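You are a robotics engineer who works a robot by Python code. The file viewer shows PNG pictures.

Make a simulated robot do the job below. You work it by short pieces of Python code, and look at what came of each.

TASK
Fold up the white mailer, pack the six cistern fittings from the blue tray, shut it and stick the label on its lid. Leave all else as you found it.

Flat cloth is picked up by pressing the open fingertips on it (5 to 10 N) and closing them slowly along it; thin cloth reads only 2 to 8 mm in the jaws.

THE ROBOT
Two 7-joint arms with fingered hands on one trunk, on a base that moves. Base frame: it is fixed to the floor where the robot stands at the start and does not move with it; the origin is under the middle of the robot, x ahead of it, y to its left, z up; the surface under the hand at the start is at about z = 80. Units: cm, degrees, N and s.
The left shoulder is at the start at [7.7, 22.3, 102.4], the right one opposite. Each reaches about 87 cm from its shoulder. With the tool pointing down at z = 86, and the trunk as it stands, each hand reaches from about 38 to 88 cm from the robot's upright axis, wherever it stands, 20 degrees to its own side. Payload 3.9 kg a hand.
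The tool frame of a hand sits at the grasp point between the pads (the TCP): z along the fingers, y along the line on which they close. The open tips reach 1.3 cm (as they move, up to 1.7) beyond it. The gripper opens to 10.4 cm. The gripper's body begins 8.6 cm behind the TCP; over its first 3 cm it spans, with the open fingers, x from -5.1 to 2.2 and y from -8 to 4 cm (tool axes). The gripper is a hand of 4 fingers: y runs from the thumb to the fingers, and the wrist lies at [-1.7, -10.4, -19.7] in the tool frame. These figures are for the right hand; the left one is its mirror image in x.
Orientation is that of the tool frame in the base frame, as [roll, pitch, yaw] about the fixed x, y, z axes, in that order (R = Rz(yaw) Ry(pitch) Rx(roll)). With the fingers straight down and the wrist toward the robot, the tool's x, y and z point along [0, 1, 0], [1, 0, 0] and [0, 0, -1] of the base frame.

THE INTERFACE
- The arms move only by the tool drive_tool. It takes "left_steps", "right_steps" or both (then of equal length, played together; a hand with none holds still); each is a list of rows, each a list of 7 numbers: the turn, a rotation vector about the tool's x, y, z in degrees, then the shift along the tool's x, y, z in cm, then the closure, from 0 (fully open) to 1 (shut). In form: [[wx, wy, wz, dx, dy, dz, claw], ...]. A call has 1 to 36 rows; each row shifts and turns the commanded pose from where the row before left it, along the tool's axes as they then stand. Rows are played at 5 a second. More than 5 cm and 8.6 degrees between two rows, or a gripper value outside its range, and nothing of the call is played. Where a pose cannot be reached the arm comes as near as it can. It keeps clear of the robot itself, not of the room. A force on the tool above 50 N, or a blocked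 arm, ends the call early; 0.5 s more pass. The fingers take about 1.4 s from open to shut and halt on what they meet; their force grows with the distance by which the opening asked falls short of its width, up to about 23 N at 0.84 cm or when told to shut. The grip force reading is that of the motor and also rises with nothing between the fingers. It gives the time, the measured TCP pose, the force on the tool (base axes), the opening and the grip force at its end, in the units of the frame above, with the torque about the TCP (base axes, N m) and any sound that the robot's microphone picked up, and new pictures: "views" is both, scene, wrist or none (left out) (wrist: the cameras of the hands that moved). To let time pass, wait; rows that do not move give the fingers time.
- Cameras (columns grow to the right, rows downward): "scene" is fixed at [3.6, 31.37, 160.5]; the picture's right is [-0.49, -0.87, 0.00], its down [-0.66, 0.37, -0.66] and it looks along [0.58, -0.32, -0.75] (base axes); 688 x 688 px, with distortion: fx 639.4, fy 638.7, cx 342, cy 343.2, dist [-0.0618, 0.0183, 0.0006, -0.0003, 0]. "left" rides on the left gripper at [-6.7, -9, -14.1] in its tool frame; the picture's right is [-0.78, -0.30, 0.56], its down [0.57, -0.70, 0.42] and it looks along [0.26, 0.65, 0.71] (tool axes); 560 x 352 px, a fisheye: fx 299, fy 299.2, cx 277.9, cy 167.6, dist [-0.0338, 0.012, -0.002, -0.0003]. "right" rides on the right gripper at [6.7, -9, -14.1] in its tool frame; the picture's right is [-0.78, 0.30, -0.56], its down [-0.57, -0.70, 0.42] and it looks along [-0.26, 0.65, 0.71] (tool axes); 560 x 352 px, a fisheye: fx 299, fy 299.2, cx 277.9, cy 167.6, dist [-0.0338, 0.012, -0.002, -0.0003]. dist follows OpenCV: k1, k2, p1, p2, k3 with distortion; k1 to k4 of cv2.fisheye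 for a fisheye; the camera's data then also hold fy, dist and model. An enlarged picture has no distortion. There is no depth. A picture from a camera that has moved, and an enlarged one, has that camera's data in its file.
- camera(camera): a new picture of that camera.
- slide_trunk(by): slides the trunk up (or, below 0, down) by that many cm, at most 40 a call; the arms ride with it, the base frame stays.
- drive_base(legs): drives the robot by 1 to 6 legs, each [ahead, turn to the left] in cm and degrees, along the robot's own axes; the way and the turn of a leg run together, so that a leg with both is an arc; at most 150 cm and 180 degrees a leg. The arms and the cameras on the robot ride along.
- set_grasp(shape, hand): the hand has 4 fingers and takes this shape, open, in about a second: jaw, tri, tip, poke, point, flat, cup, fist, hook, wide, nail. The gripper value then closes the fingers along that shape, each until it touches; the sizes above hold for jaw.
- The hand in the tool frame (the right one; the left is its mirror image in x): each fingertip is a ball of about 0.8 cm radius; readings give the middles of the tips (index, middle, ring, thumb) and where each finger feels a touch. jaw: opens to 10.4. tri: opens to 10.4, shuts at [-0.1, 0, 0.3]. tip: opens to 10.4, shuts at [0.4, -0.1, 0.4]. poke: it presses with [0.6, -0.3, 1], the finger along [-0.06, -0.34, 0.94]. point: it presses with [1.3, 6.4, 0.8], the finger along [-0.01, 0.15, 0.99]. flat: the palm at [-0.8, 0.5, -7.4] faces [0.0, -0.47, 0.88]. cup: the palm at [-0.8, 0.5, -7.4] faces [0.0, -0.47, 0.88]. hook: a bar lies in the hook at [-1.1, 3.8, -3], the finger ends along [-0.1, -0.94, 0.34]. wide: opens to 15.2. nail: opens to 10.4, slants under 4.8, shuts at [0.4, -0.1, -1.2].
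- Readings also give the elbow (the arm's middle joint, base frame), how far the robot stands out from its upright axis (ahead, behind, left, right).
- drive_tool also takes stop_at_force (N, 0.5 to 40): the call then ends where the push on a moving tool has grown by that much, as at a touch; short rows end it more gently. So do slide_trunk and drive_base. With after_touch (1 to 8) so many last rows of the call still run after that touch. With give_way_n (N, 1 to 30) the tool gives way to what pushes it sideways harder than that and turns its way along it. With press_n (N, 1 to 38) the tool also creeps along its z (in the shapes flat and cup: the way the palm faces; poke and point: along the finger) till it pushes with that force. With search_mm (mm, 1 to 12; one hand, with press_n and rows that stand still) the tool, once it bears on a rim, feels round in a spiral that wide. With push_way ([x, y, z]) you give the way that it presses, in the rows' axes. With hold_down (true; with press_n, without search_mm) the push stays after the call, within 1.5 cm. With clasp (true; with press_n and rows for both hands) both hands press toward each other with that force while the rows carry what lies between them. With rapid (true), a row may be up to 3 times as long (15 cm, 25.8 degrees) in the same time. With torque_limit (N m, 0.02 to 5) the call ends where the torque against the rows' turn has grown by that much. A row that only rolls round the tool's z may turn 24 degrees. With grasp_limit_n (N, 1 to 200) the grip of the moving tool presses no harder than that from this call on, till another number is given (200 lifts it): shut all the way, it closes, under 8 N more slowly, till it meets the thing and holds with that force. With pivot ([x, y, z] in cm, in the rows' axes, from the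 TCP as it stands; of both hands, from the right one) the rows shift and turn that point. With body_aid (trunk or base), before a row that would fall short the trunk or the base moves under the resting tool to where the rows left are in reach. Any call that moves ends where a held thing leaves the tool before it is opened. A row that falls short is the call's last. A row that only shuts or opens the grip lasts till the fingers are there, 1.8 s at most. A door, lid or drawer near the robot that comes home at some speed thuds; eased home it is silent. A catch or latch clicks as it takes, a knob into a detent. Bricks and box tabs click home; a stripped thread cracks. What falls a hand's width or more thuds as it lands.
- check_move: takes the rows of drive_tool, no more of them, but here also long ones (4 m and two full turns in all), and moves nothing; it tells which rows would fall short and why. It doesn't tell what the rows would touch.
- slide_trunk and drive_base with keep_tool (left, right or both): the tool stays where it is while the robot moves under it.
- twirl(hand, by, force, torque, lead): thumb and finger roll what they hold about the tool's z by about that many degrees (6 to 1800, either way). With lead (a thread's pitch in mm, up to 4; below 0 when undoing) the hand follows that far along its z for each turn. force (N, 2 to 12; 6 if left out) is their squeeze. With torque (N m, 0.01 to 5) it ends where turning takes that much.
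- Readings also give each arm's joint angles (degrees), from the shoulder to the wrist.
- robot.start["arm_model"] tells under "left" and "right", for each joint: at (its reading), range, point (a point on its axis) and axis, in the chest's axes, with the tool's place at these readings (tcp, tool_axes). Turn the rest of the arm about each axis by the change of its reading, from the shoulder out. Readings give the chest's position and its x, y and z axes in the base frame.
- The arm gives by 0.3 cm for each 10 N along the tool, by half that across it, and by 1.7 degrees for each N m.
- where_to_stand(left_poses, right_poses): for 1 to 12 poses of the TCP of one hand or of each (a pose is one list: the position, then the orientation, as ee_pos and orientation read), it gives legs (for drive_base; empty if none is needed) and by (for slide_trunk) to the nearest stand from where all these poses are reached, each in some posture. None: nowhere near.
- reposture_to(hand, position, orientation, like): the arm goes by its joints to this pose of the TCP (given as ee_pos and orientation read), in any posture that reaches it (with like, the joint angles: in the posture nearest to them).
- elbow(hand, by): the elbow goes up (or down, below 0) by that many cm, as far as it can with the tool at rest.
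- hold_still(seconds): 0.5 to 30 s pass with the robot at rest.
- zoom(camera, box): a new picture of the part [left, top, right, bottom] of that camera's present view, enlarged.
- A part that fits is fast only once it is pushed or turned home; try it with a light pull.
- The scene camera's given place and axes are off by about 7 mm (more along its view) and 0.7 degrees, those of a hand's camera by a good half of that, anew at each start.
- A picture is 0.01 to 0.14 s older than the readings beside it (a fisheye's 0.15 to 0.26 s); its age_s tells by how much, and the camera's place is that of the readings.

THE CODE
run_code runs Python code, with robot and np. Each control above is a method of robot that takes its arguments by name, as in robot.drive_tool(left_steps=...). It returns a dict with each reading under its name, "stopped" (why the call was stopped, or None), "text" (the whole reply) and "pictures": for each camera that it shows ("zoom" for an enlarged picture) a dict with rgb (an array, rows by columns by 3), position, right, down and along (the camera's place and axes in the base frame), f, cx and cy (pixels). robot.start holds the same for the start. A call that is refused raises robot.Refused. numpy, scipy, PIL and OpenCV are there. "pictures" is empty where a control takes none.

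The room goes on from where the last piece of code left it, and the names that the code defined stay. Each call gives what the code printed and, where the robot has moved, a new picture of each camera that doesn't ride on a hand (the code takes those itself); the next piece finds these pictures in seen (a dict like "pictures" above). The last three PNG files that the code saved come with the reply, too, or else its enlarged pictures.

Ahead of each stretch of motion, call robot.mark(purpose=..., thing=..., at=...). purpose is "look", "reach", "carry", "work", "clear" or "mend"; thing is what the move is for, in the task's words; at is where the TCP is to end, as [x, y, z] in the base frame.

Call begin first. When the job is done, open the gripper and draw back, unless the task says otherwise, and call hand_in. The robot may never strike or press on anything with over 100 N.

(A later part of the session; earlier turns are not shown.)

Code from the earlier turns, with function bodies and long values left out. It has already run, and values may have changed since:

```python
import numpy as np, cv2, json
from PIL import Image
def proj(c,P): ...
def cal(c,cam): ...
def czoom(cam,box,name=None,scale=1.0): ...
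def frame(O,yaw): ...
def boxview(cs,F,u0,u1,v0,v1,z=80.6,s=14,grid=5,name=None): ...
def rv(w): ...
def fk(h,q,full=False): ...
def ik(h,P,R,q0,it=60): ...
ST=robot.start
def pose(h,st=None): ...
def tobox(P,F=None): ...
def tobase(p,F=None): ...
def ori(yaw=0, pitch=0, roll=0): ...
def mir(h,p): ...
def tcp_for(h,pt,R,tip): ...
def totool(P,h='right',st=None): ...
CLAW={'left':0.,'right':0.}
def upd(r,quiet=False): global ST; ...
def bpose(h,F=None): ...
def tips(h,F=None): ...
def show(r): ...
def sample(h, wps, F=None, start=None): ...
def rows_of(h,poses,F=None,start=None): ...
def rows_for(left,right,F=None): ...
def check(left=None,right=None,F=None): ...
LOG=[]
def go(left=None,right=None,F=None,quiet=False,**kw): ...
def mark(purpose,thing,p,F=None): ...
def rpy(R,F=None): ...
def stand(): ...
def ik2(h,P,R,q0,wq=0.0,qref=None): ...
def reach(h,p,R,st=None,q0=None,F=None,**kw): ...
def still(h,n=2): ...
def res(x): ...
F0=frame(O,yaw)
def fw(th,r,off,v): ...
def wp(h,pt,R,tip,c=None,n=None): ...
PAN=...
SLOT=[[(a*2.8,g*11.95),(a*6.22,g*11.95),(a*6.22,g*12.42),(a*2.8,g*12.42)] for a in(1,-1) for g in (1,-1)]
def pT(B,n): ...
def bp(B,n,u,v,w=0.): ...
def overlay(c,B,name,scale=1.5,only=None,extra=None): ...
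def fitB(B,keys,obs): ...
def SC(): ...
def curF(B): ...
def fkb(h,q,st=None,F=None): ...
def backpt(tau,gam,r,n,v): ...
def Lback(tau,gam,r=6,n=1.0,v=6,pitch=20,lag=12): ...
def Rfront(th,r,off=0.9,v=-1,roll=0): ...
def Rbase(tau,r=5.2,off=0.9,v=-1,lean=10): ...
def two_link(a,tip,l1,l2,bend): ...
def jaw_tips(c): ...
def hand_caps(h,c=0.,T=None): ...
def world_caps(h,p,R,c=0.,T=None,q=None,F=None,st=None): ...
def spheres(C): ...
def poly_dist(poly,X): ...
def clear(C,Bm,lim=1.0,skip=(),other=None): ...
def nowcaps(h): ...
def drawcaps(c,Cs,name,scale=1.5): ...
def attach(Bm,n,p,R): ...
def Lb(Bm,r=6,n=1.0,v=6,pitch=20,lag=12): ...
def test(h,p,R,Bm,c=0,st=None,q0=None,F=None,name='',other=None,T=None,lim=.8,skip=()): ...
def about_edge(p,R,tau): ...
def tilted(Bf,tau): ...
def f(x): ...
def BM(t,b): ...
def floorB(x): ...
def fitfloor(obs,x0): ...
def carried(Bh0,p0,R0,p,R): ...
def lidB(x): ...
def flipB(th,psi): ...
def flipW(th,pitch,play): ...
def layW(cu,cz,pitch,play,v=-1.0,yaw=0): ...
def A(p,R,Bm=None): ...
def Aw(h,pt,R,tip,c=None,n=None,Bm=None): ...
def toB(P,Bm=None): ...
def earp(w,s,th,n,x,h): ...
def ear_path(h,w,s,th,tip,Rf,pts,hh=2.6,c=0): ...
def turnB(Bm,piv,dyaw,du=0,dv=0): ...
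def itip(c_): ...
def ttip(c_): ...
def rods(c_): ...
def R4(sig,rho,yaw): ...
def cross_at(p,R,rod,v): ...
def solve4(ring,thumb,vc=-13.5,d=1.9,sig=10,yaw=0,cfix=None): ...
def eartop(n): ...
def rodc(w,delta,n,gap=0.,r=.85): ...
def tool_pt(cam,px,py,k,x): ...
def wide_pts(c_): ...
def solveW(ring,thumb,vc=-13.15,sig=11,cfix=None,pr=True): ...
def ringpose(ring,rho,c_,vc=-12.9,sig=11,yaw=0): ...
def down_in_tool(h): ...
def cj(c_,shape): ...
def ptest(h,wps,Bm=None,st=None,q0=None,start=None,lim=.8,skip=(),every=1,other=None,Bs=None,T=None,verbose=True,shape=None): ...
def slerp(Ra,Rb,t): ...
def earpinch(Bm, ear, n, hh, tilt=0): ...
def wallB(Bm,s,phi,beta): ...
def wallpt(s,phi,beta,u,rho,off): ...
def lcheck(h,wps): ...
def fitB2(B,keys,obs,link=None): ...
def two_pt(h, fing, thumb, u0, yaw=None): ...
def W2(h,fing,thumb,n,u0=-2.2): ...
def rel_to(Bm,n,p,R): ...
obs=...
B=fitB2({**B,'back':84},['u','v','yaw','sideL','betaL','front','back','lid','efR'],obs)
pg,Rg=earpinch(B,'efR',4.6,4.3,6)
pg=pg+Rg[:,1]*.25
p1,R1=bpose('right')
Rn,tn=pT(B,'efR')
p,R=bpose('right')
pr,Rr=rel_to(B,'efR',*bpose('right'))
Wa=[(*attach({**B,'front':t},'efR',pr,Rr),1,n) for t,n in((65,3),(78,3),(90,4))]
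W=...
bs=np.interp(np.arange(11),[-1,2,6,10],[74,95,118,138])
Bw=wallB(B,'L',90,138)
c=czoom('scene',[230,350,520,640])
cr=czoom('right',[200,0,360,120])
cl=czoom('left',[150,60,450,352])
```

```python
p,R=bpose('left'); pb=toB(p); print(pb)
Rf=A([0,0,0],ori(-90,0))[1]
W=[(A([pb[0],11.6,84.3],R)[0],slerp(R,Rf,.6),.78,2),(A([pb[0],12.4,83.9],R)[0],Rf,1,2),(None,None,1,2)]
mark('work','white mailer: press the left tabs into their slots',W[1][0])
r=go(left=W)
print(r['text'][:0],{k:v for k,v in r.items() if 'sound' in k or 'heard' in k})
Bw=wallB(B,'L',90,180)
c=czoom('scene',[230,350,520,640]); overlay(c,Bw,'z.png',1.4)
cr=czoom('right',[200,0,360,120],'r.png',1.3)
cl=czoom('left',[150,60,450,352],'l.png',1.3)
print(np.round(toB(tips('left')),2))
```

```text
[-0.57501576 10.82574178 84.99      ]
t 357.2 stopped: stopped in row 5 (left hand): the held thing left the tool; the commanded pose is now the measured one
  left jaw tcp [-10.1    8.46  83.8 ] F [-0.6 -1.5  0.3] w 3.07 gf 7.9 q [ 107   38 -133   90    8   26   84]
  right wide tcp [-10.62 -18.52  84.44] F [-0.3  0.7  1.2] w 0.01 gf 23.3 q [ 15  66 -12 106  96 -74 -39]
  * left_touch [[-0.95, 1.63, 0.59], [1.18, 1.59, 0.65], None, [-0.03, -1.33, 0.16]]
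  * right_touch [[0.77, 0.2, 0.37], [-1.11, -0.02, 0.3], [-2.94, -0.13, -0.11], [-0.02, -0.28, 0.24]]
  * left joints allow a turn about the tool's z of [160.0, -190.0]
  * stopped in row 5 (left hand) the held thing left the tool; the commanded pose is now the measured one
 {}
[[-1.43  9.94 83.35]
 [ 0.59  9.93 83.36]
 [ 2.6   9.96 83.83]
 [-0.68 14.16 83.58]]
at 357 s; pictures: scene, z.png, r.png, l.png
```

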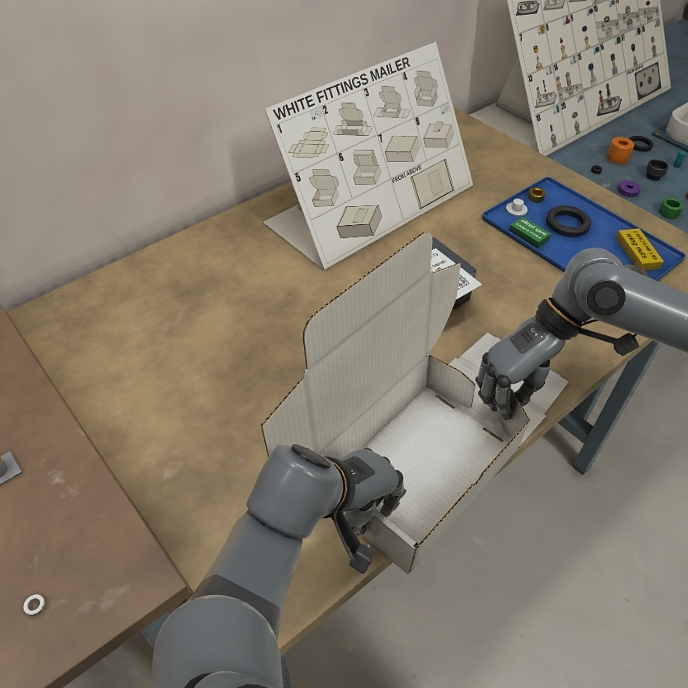

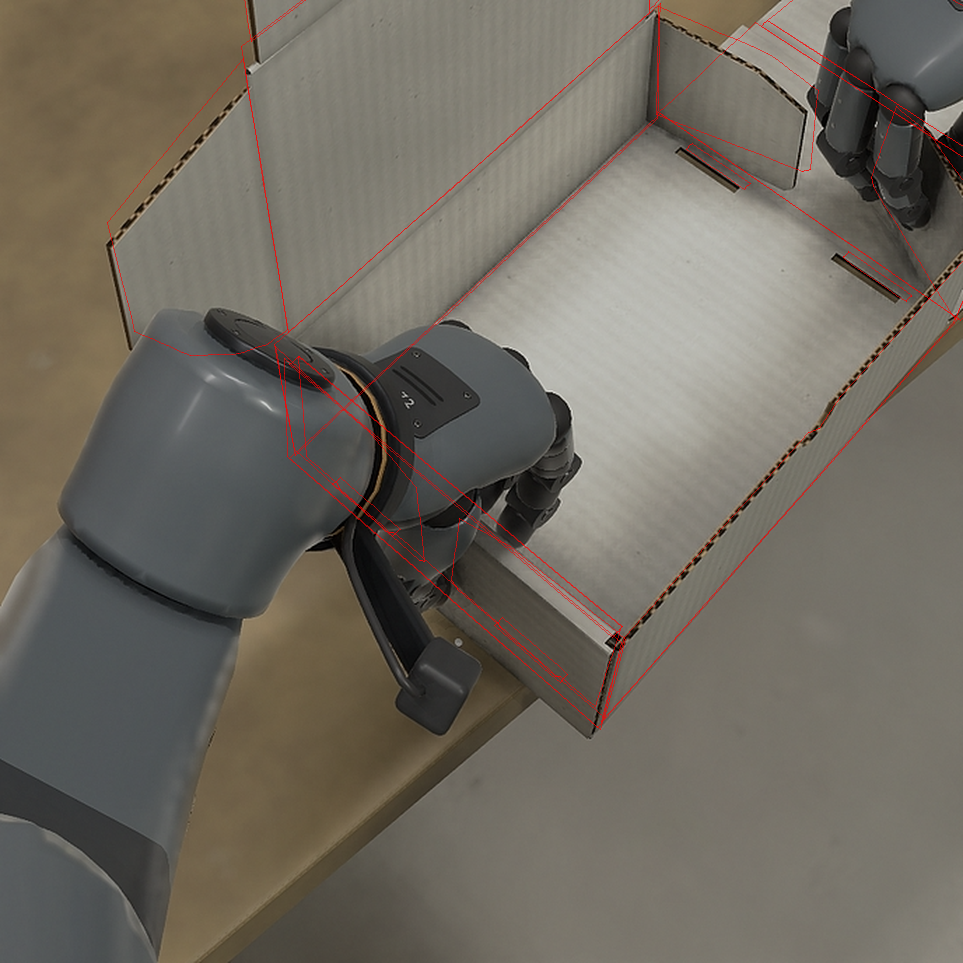

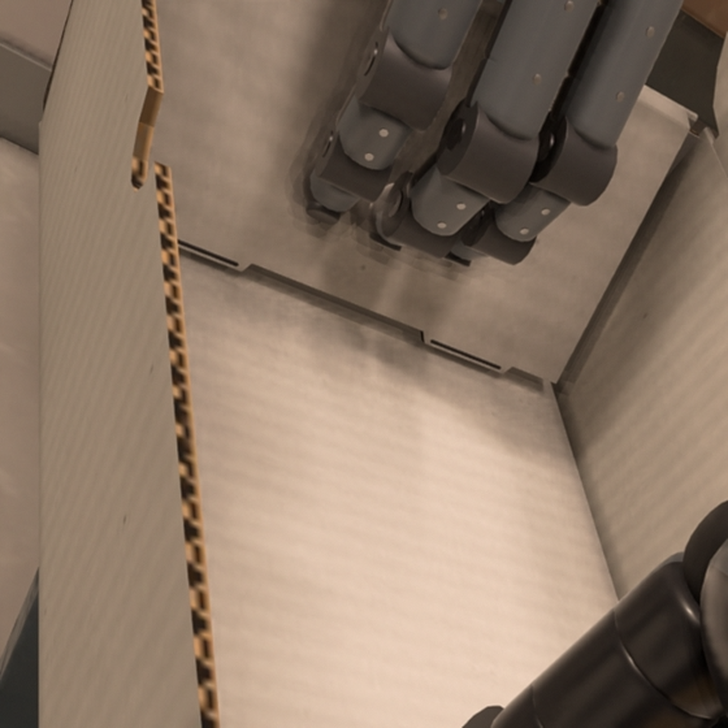

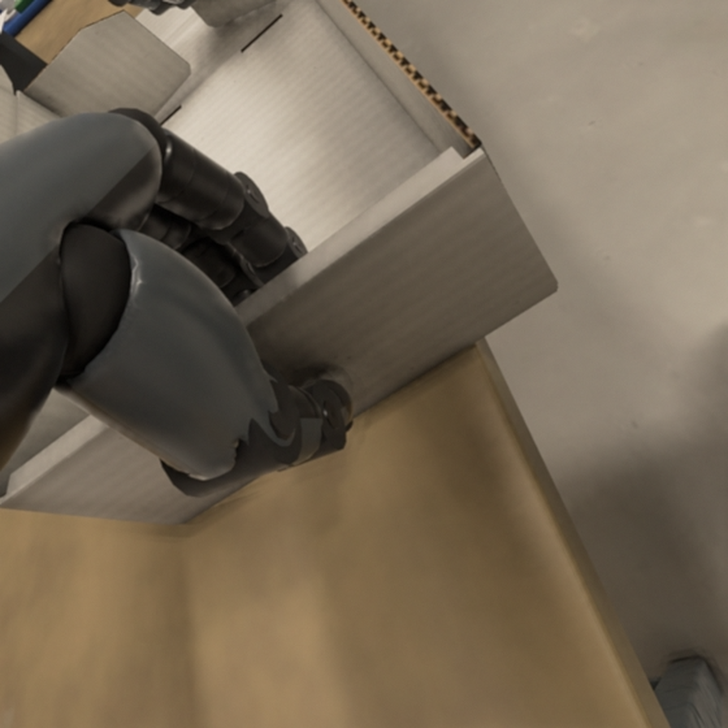

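```python
CLAW['left']=1.0
r=upd(robot.drive_tool(left_steps=still('left',4)))
print(r['text'])
cr=czoom('right',[200,0,360,120],'r.png',1.3)
cl=czoom('left',[150,60,450,352],'l.png',1.3)
print(np.round(toB(tips('left')),2))
```

```text
t 358.5 stopped: None
  left jaw tcp [-10.08   8.51  83.82] F [-0.5  1.6  0.3] w 2.26 gf 17.7 q [ 107   39 -133   90    8   26   84]
  right wide tcp [-10.62 -18.54  84.46] F [ 0.2 -1.4  1. ] w 0.01 gf 22.9 q [ 15  66 -12 106  96 -74 -39]
  * left_mean force [-0.15, 0.52, 0.08]
  * left_touch [[-0.83, 1.29, 0.49], [1.16, 1.29, 0.63], [3.1, 1.19, 0.18], [0.03, -1.13, 0.18]]
  * right_mean force [-0.26, 0.12, 1.28]
  * right_touch [[0.79, 0.26, 0.4], [-1.09, -0.06, 0.31], [-2.9, -0.14, -0.07], [-0.02, -0.2, 0.24]]
  * left joints allow a turn about the tool's z of [160.0, -190.0]
time_s: 358.5
left_ee_pos: [35.52, 9.43, 83.82]
left_orientation: [179.9, 0.1, 17.9]
left_force: [-0.8, 1.5, 0.3]
left_mean force: [-0.15, 0.52, 0.08]
left_torque: [0.0, 0.02, 0.0]
left_grip_width: 2.26
left_finger_force: 17.7
left_shape: jaw
left_fingertips: [[-0.81, 1.74, 0.37], [1.12, 1.83, 0.49], [3.16, 1.81, 0.07], [0.05, -1.78, 0.17]]
left_touch: [[-0.83, 1.29, 0.49], [1.16, 1.29, 0.63], [3.1, 1.19, 0.18], [0.03, -1.13, 0.18]]
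left_joint angles: [107.2, 38.6, -132.7, 89.9, 8.1, 26.1, 83.7]
left_elbow: [9.67, 34.78, 123.92]
right_ee_pos: [39.96, -17.26, 84.46]
right_orientation: [-179.8, -5.8, 169.9]
right_force: [0.4, -1.3, 1.0]
right_mean force: [-0.26, 0.12, 1.28]
right_torque: [0.06, 0.0, -0.03]
right_grip_width: 0.01
right_finger_force: 22.9
right_shape: wide
right_fingertips: [[0.68, 0.68, 0.46], [-1.15, 0.6, 0.23], [-2.98, 0.53, -0.12], [0.12, -0.64, 0.18]]
right_touch: [[0.79, 0.26, 0.4], [-1.09, -0.06, 0.31], [-2.9, -0.14, -0.07], [-0.02, -0.2, 0.24]]
right_joint angles: [15.3, 65.9, -12.2, 106.4, 96.5, -74.2, -39.4]
right_elbow: [10.08, -43.6, 102.17]
left joints allow a turn about the tool's z of: [160.0, -190.0]
trunk travel left (down, up): [-58.3, 35.7]
robot x, y, heading: [-17.53, -1.86, 15.5]
stands out: [59.2, 23.8, 35.1, 55.6]
chest position: [-17.49, -1.79, 112.98]
chest axes: [[0.9638, 0.2665, 0.0], [-0.2665, 0.9638, -0.0001], [0.0, 0.0001, 1.0]]
[[-1.32 10.41 83.45]
 [ 0.61 10.34 83.33]
 [ 2.65 10.37 83.75]
 [-0.49 13.94 83.65]]
at 359 s; pictures: scene, r.png, l.png
```

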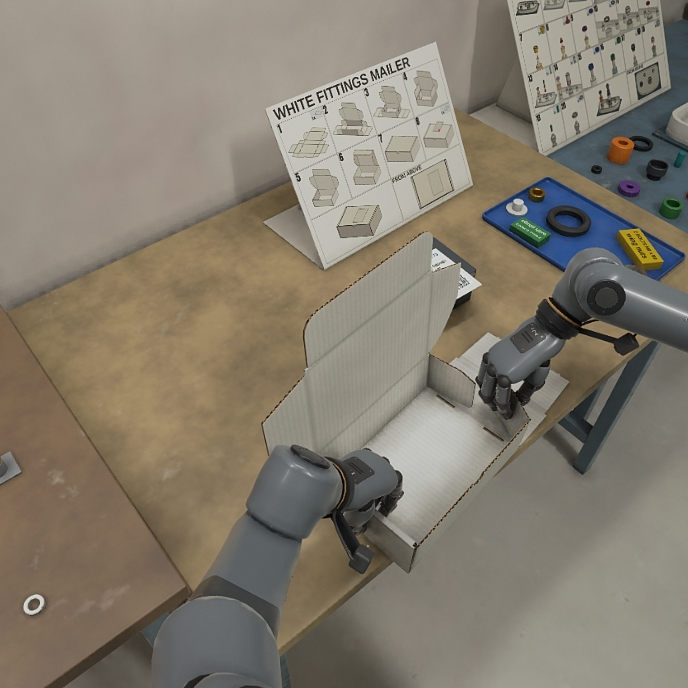

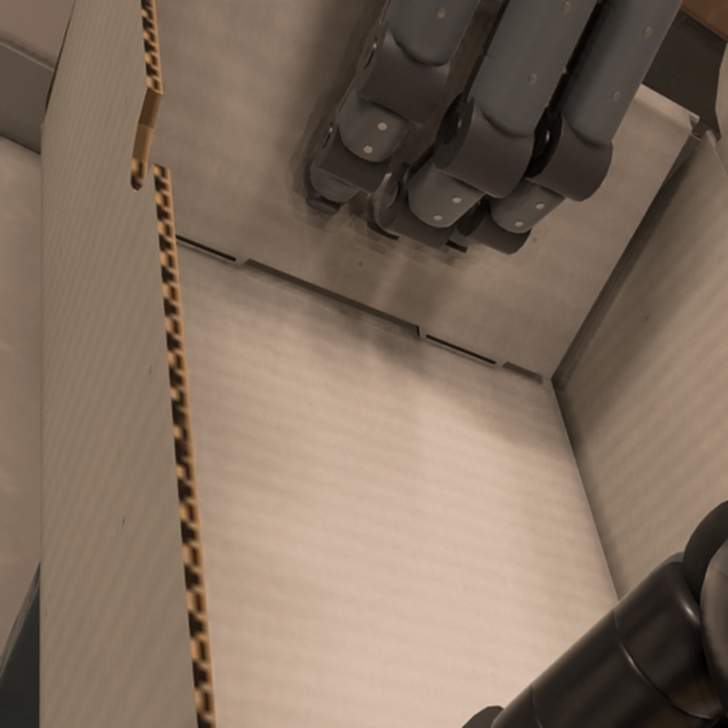

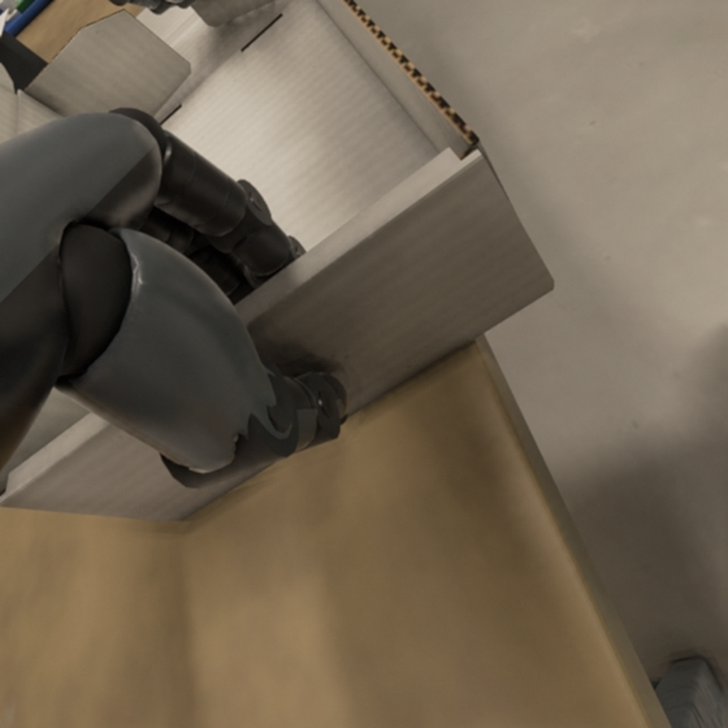

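```python
r=upd(robot.hold_still(seconds=1.0))
cr=czoom('right',[232,30,332,100],'r.png',1.5)
cl=czoom('left',[310,100,390,160],'l.png',1.3)
print(np.round(toB(tips('left')),2))
```

```text
t 359.8 stopped: None
  left jaw tcp [-10.19   8.74  83.84] F [-0.2  2.   0.9] w 1.85 gf 22.8 q [ 107   39 -133   90    8   26   84]
  right wide tcp [-10.61 -18.55  84.47] F [ 0.7 -1.   0.4] w 0.01 gf 23.2 q [ 15  66 -12 106  96 -74 -40]
  * left_mean force [-0.24, 2.18, 0.12]
  * left_touch [[-0.85, 1.19, 0.57], [1.11, 1.21, 0.48], [3.13, 1.15, 0.18], [0.03, -1.01, 0.15]]
  * right_mean force [0.26, -1.17, 1.7]
  * right_touch [[0.8, 0.18, 0.29], [-1.16, 0.01, 0.29], [-2.88, -0.05, -0.13], [0.02, -0.31, 0.16]]
[[-1.37 10.75 83.51]
 [ 0.53 10.71 83.53]
 [ 2.49 10.75 83.89]
 [-0.64 14.14 83.67]]
at 360 s; pictures: scene, r.png, l.png
```

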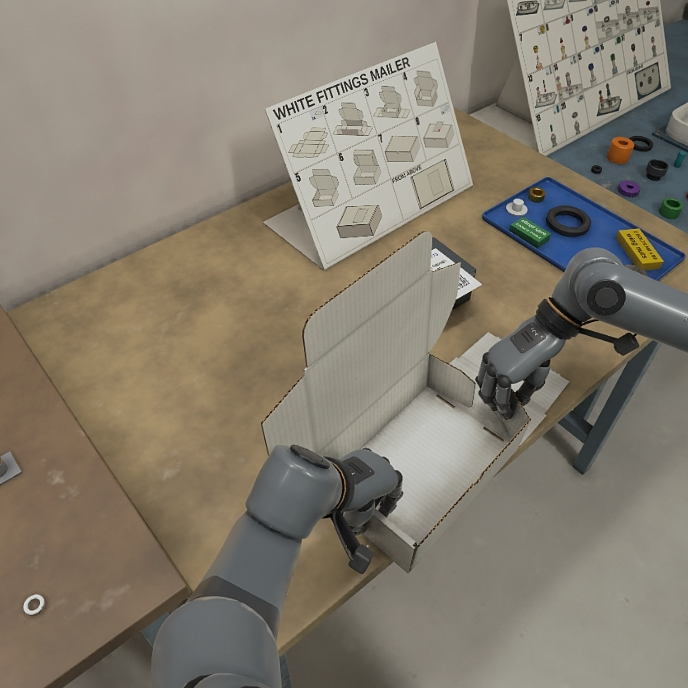

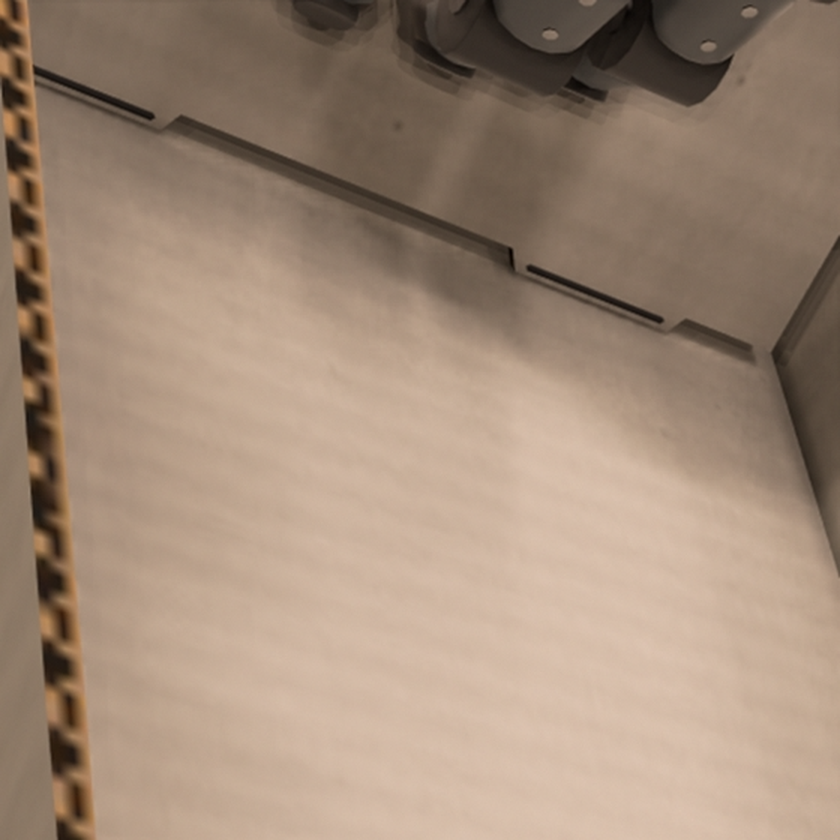

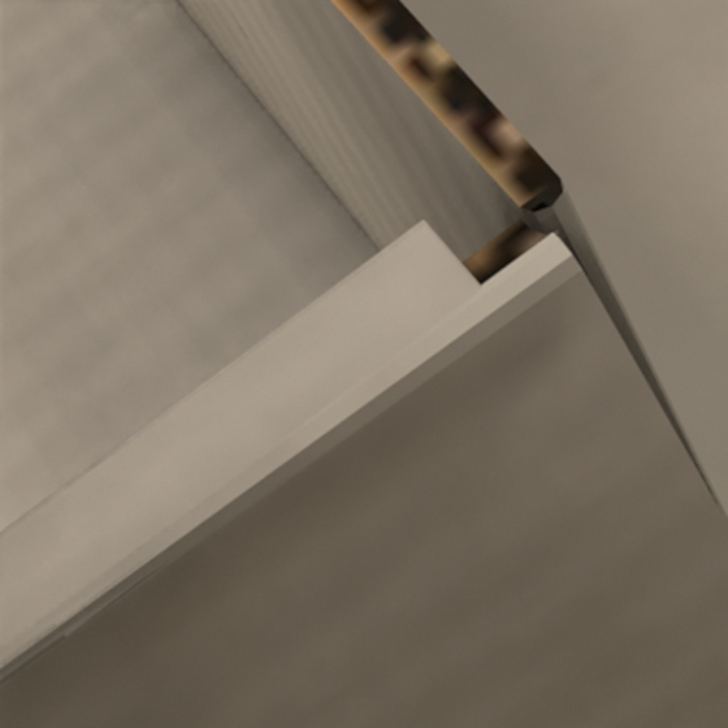

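```python
print(B); print(CLAW)
print(bpose('left')); print(bpose('right'))
c=czoom('scene',[150,180,500,530],'s.png',3) if False else None
```

```text
{'u': np.float64(-8.105885195486966), 'v': np.float64(-3.500914318978588), 'yaw': 6.9, 'z': 0, 'roll': 0, 'pitch': 0, 'front': 89.0, 'back': np.float64(82.93932456114231), 'lid': np.float64(0.5824342563711699), 'tuck': 0.0, 'efL': 90.0, 'ebL': np.float64(86.78542579495237), 'sideL': np.float64(91.04602592780878), 'stripL': np.float64(31.586100014965563), 'inL': np.float64(31.586100014965563), 'dustL': 0.0, 'efR': np.float64(62.498498096734075), 'ebR': np.float64(79.25030593214942), 'sideR': 0.0, 'stripR': 0.0, 'inR': 0.0, 'dustR': 0.0, 'betaL': np.float64(63.172200029931126)}
{'left': 1.0, 'right': 1.0}
(array([-10.19361133,   8.74361312,  83.84      ]), array([[ 0.99205194,  0.12582446, -0.00107266],
       [ 0.12581693, -0.9920387 , -0.00541395],
       [-0.00174533,  0.00523596, -0.99998477]]))
(array([-10.60892548, -18.55355915,  84.47      ]), array([[-0.93160191,  0.35105832, -0.09421223],
       [ 0.34964765,  0.93634715,  0.03163121],
       [ 0.09931975, -0.00347339, -0.99504951]]))
at 360 s; pictures: none, as the robot has not moved
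```

```python
c=SC()
print(proj(c,tobase(np.array([[-8,-3,82.]]),F0)))
Image.fromarray(c['rgb']).save('s0.png')
```

```text
[[420.12640676 462.77133642]]
at 360 s; pictures: s0.png
```

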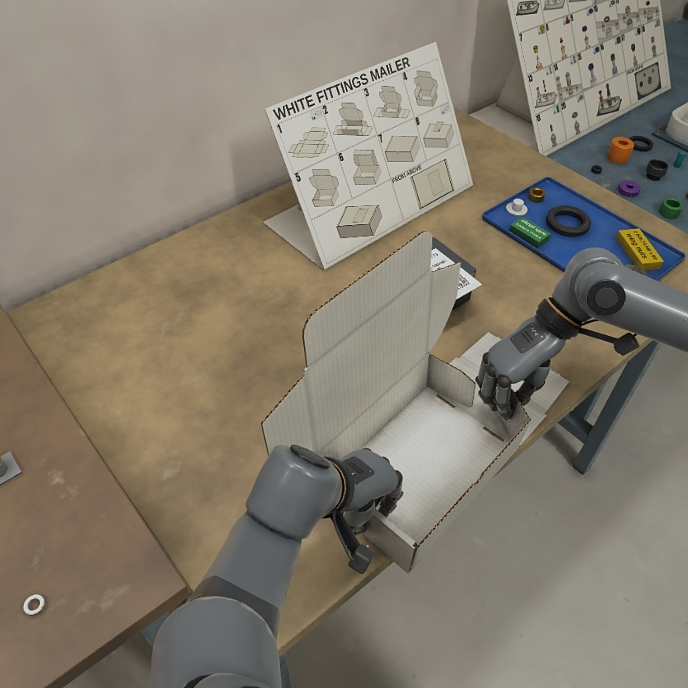

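```python
cl=cal(robot.camera(camera='left')['pictures']['left'],'left'); cr=cal(robot.camera(camera='right')['pictures']['right'],'right')
Image.fromarray(cl['rgb']).resize((1120,704),Image.LANCZOS).save('l.png'); Image.fromarray(cr['rgb']).resize((1120,704),Image.LANCZOS).save('r.png')
cs=czoom('scene',[320,420,480,580],'s.png',1.4)
print({k:ST[k] for k in ST if k.startswith('left')})
```

```text
{'left_ee_pos': [35.37, 9.64, 83.84], 'left_orientation': [179.7, 0.1, 17.8], 'left_force': [-0.6, 1.9, 0.9], 'left_torque': [-0.07, -0.02, -0.01], 'left_grip_width': 1.85, 'left_finger_force': 22.8, 'left_shape': 'jaw', 'left_fingertips': [[-0.78, 1.65, 0.34], [1.12, 1.7, 0.32], [3.08, 1.67, -0.05], [-0.03, -1.73, 0.16]], 'left_joint angles': [107.2, 38.7, -132.7, 89.9, 8.1, 26.2, 83.6], 'left_elbow': [9.81, 34.92, 123.99], "left joints allow a turn about the tool's z of": [160.0, -190.0], 'left_touch': [[-0.85, 1.19, 0.57], [1.11, 1.21, 0.48], [3.13, 1.15, 0.18], [0.03, -1.01, 0.15]], 'left_mean force': [-0.24, 2.18, 0.12], 'left_still pressing with': 4}
at 360 s; pictures: l.png, r.png, s.png
```

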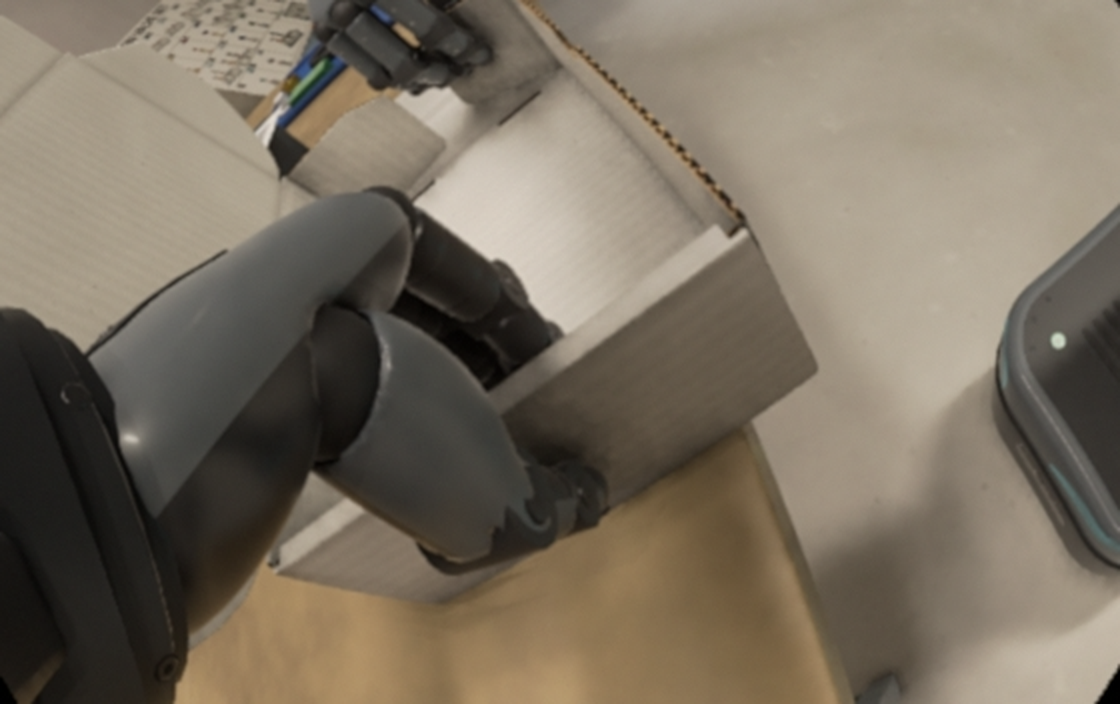

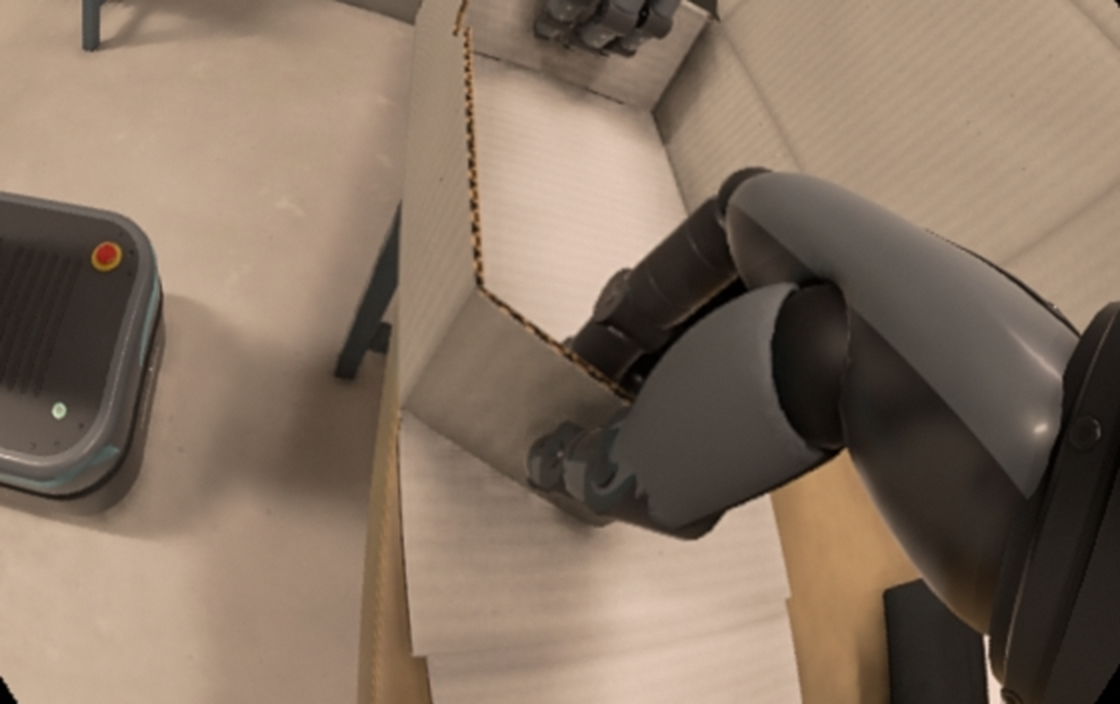

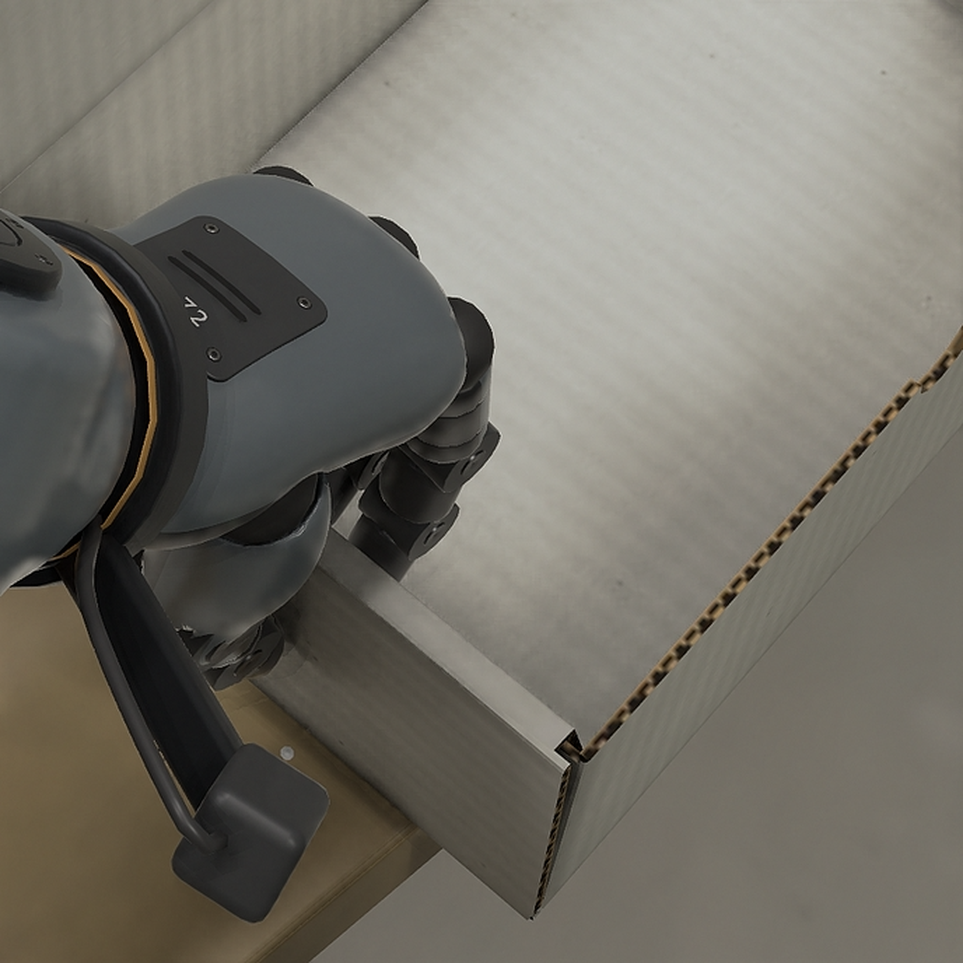

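```python
cz=czoom('right',[225,0,375,80],'r.png',2)
print(cz['rgb'].shape)
print(LOG[-1]['text'])
print(LOG[-2]['text'][:1500])
```

```text
(560, 560, 3)
time_s: 357.2
left_ee_pos: [35.51, 9.38, 83.8]
left_orientation: [179.9, 0.1, 17.9]
left_force: [-0.3, -1.6, 0.3]
left_torque: [0.01, 0.03, 0.05]
left_grip_width: 3.07
left_finger_force: 7.9
left_shape: jaw
left_fingertips: [[-0.9, 2.17, 0.46], [1.12, 2.19, 0.44], [3.13, 2.18, -0.03], [-0.12, -2.04, 0.22]]
left_touch: [[-0.95, 1.63, 0.59], [1.18, 1.59, 0.65], -, [-0.03, -1.33, 0.16]]
left_joint angles: [107.2, 38.5, -132.7, 89.9, 8.1, 26.1, 83.7]
left_elbow: [9.92, 34.72, 123.66]
right_ee_pos: [39.95, -17.24, 84.44]
right_orientation: [-179.8, -5.8, 169.9]
right_force: [-0.4, 0.6, 1.2]
right_torque: [0.05, 0.05, -0.03]
right_grip_width: 0.01
right_finger_force: 23.3
right_shape: wide
right_fingertips: [[0.68, 0.68, 0.46], [-1.15, 0.6, 0.23], [-2.98, 0.53, -0.12], [0.12, -0.64, 0.18]]
right_touch: [[0.77, 0.2, 0.37], [-1.11, -0.02, 0.3], [-2.94, -0.13, -0.11], [-0.02, -0.28, 0.24]]
right_joint angles: [15.3, 65.9, -12.2, 106.4, 96.5, -74.2, -39.3]
right_elbow: [10.08, -43.6, 102.17]
left joints allow a turn about the tool's z of: [160.0, -190.0]
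trunk travel left (down, up): [-58.3, 35.7]
robot x, y, heading: [-17.53, -1.86, 15.5]
stands out: [59.2, 23.8, 35.1, 55.6]
chest position: [-17.48, -1.81, 112.97]
chest axes: [[0.9638, 0.2666, 0.0], [-0.2666, 0.9638, 0.0001], [0.0001, -0.0001, 1.0]]
stopped in row 5 (left hand): the held thing left the tool; the commanded pose is now the measured one
time_s: 355.4
left_ee_pos: [35.86, 8.18, 85.04]
left_orientation: [177.1, -0.3, 17.2]
left_force: [0.4, 0.2, 3.7]
left_torque: [-0.02, -0.02, 0.05]
left_grip_width: 4.09
left_finger_force: 1.6
left_shape: jaw
left_fingertips: [[-0.96, 2.71, 0.4], [1.12, 2.95, 0.34], [3.28, 2.46, 0.02], [0.04, -2.91, 0.22]]
left_touch: [[-0.96, 2.3, 0.76], -, [3.16, 1.98, 0.47], [0.12, -2.23, 0.33]]
left_joint angles: [106.3, 39.3, -130.2, 90.1, 8.8, 26.0, 82.5]
left_elbow: [9.98, 34.95, 123.94]
right_ee_pos: [39.98, -17.31, 84.41]
right_orientation: [-179.7, -5.6, 169.9]
right_force: [0.1, -1.1, 2.4]
right_torque: [0.03, 0.03, 0.05]
right_grip_width: 0.05
right_finger_force: 22.9
right_shape: wide
right_fingertips: [[0.69, 0.59, 0.3], [-1.15, 0.6, 0.23], [-2.99, 0.56, -0.02], [-0.07, -0.69, 0.24]]
right_touch: [[0.61, 0.09, 0.32], [-1.13, 0.07, 0.26], [-2.95, 0.0, -0.05], [-0.03, -0.19, 0.15]]
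right_joint angles: [15.4, 65.8, -12.3, 106.2, 96.5, -74.3, -39.6]
right_elbow: [10.34, -43.86, 101.9]
left joints allow a turn about the tool's z of: [160.0, -190.0]
trunk travel left (down, up): [-58.3, 35.7]
robot x, y, heading: [-17.53, -1.86, 15.5]
stands out: [59.2, 23.8, 35.6, 55.6]
chest position: [-17.53, -1.83, 112.98]
chest axes: [[0.9638, 0.2665, 0.0005], [-0.2665, 0.9638, 0.0002], [-0.0004, -0.0003, 1.0]]
at 360 s; pictures: r.png
```

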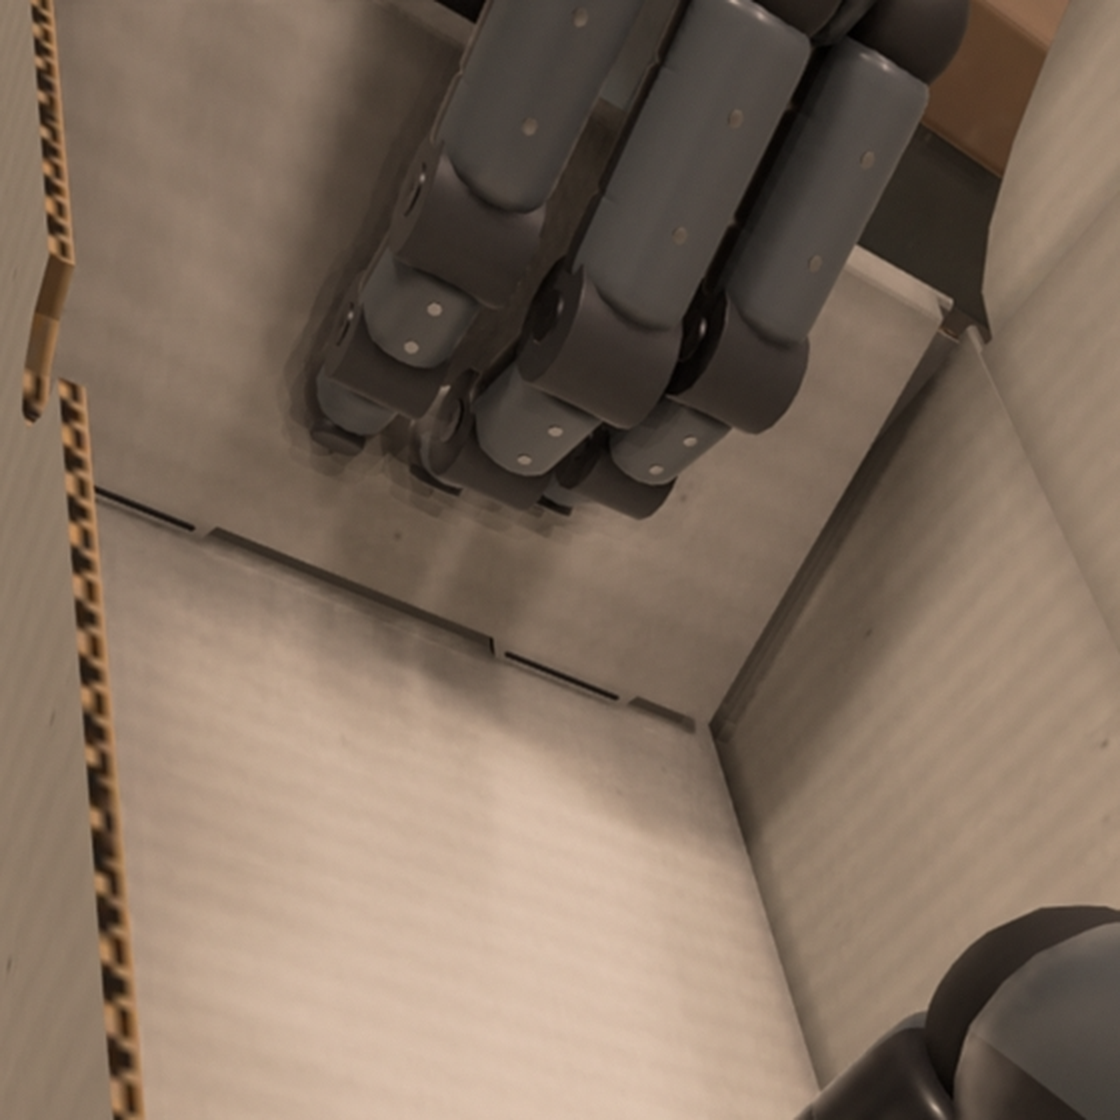

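```python
cz2=czoom('right',[280,30,335,70],'r2.png',2)
b={**B,'back':88,'sideL':90,'ebL':90}
b=wallB(b,'L',90,180)
overlay(cz,b,'r.png',2)
print(PAN['inL'],PAN['stripL'],PAN['sideL'],SLOT)
```

```text
('stripL', (0, 21.25), (1, 0), [(-8.18, 21.25), (-7.88, 28.93), (-6.1, 28.93), (-5.9, 29.2), (-3.05, 29.2), (-2.85, 28.93), (2.85, 28.93), (3.05, 29.2), (5.9, 29.2), (6.1, 28.93), (7.88, 28.93), (8.18, 21.25)]) ('sideL', (0, 20.7), (1, 0), [(-8.2, 20.7), (-8.2, 21.25), (8.2, 21.25), (8.2, 20.7)]) ('base', (0, 12.8), (1, 0), [(-8.55, 12.8), (-8.55, 20.7), (8.55, 20.7), (8.55, 12.8)]) [[(2.8, 11.95), (6.22, 11.95), (6.22, 12.42), (2.8, 12.42)], [(2.8, -11.95), (6.22, -11.95), (6.22, -12.42), (2.8, -12.42)], [(-2.8, 11.95), (-6.22, 11.95), (-6.22, 12.42), (-2.8, 12.42)], [(-2.8, -11.95), (-6.22, -11.95), (-6.22, -12.42), (-2.8, -12.42)]]
at 360 s; pictures: r2.png, r.png
```

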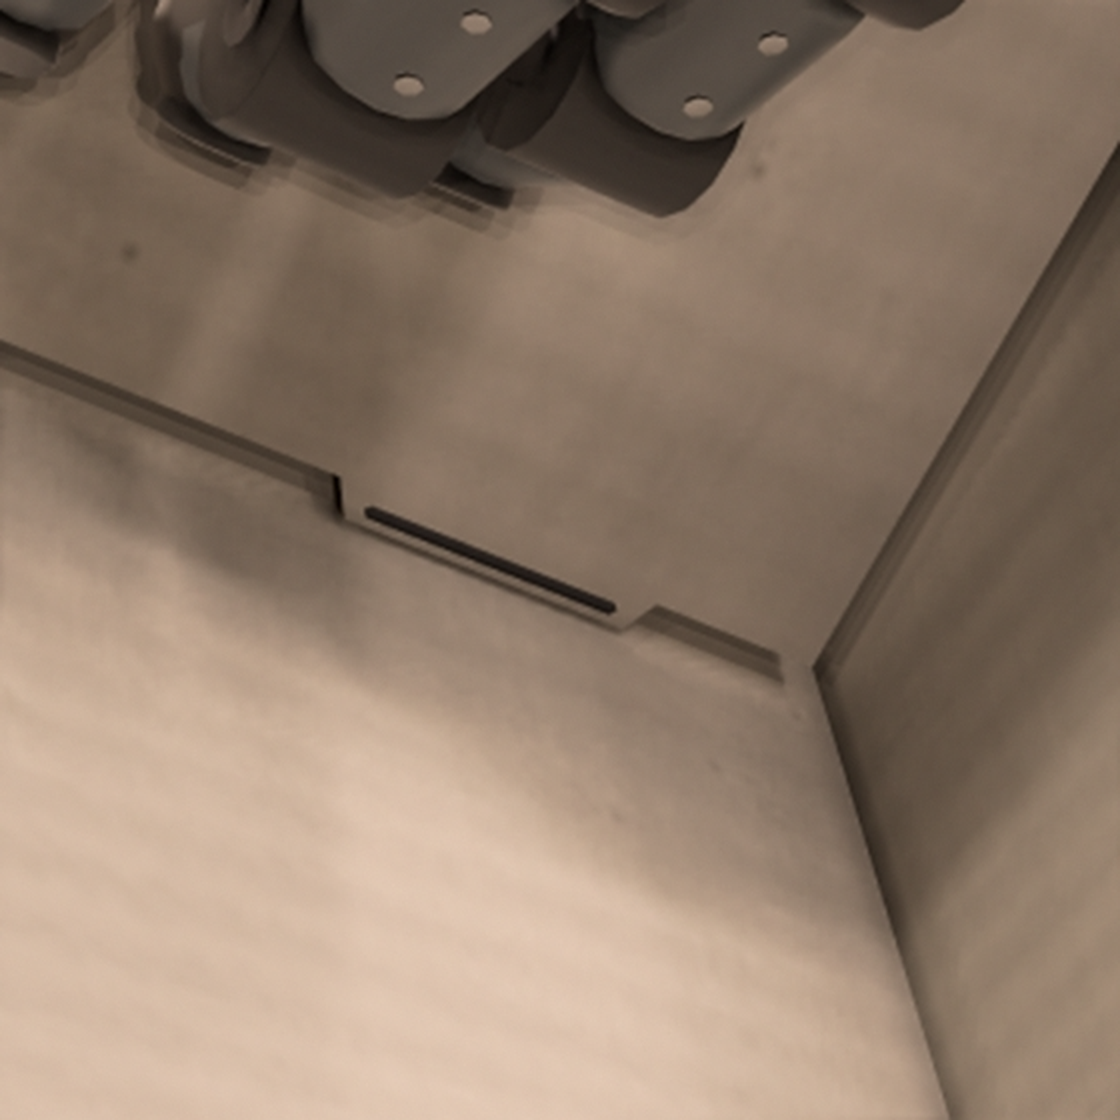

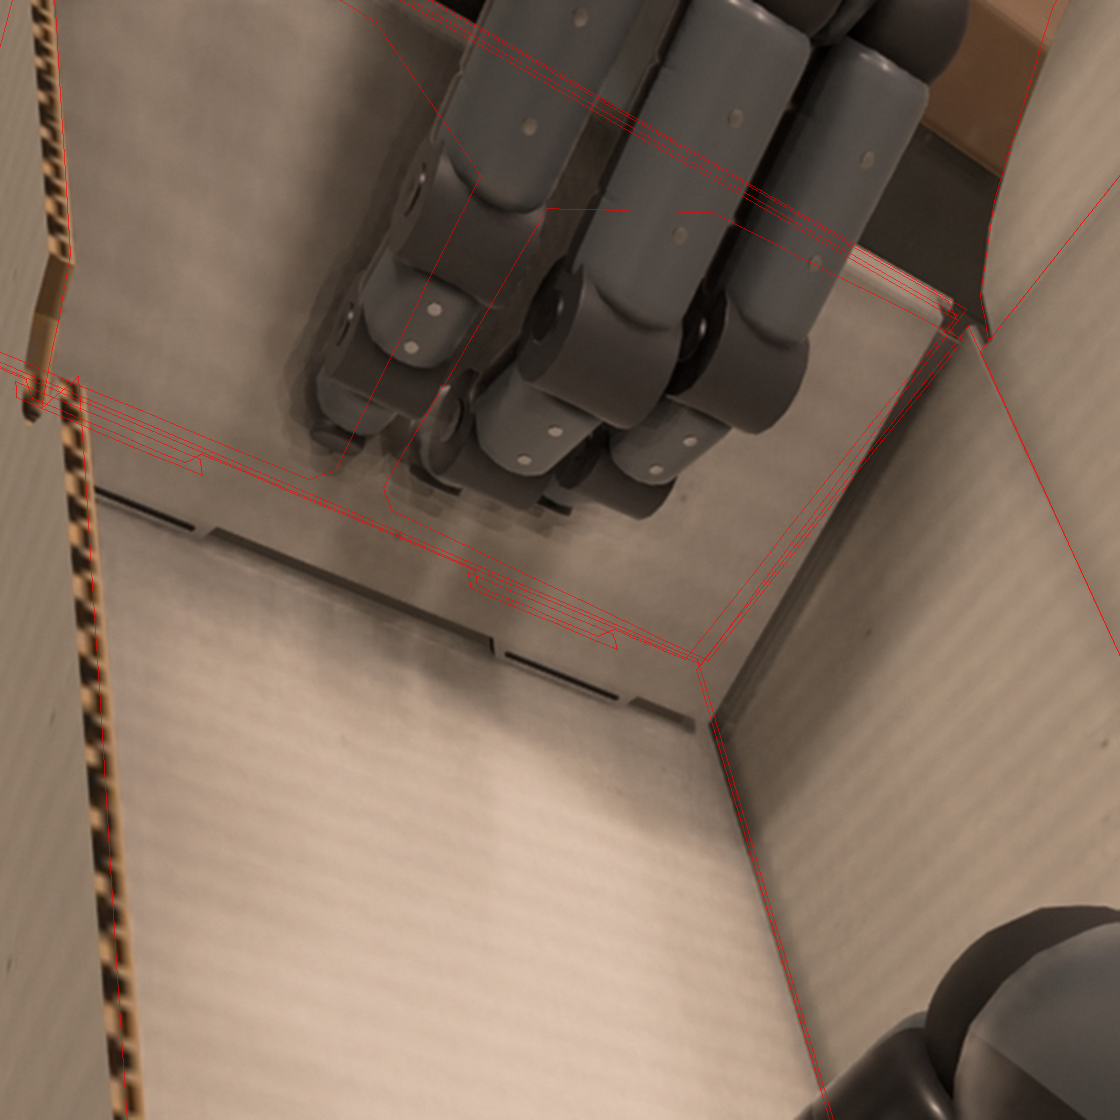

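```python
mark('work','left side wall of the mailer',bpose('left')[0])
r=upd(robot.hold_still(seconds=3))
print(ST['left_fingertips'],ST['left_touch'])
cz=czoom('right',[225,0,375,80],'r.png',2)
```

```text
t 362.8 stopped: None
  left jaw tcp [-10.18   8.71  83.83] F [0.4 4.3 0.6] w 1.74 gf 23.1 q [ 107   39 -133   90    8   26   84]
  right wide tcp [-10.62 -18.56  84.49] F [ 0.1 -1.3  2. ] w 0.01 gf 23.1 q [ 15  66 -12 106  96 -74 -40]
  * left_mean force [-0.24, 2.88, 0.66]
  * left_touch [[-0.81, 1.13, 0.47], [1.1, 1.08, 0.39], [3.08, 1.0, 0.11], [0.04, -1.01, 0.25]]
  * right_mean force [0.48, -1.46, 2.18]
  * right_touch [[0.68, 0.06, 0.41], [-1.13, -0.02, 0.34], [-3.02, -0.02, 0.0], [-0.01, -0.2, 0.18]]
[[-0.83, 1.48, 0.37], [1.12, 1.7, 0.32], [3.17, 1.57, 0.0], [0.09, -1.37, 0.19]] [[-0.81, 1.13, 0.47], [1.1, 1.08, 0.39], [3.08, 1.0, 0.11], [0.04, -1.01, 0.25]]
at 363 s; pictures: scene, r.png
```

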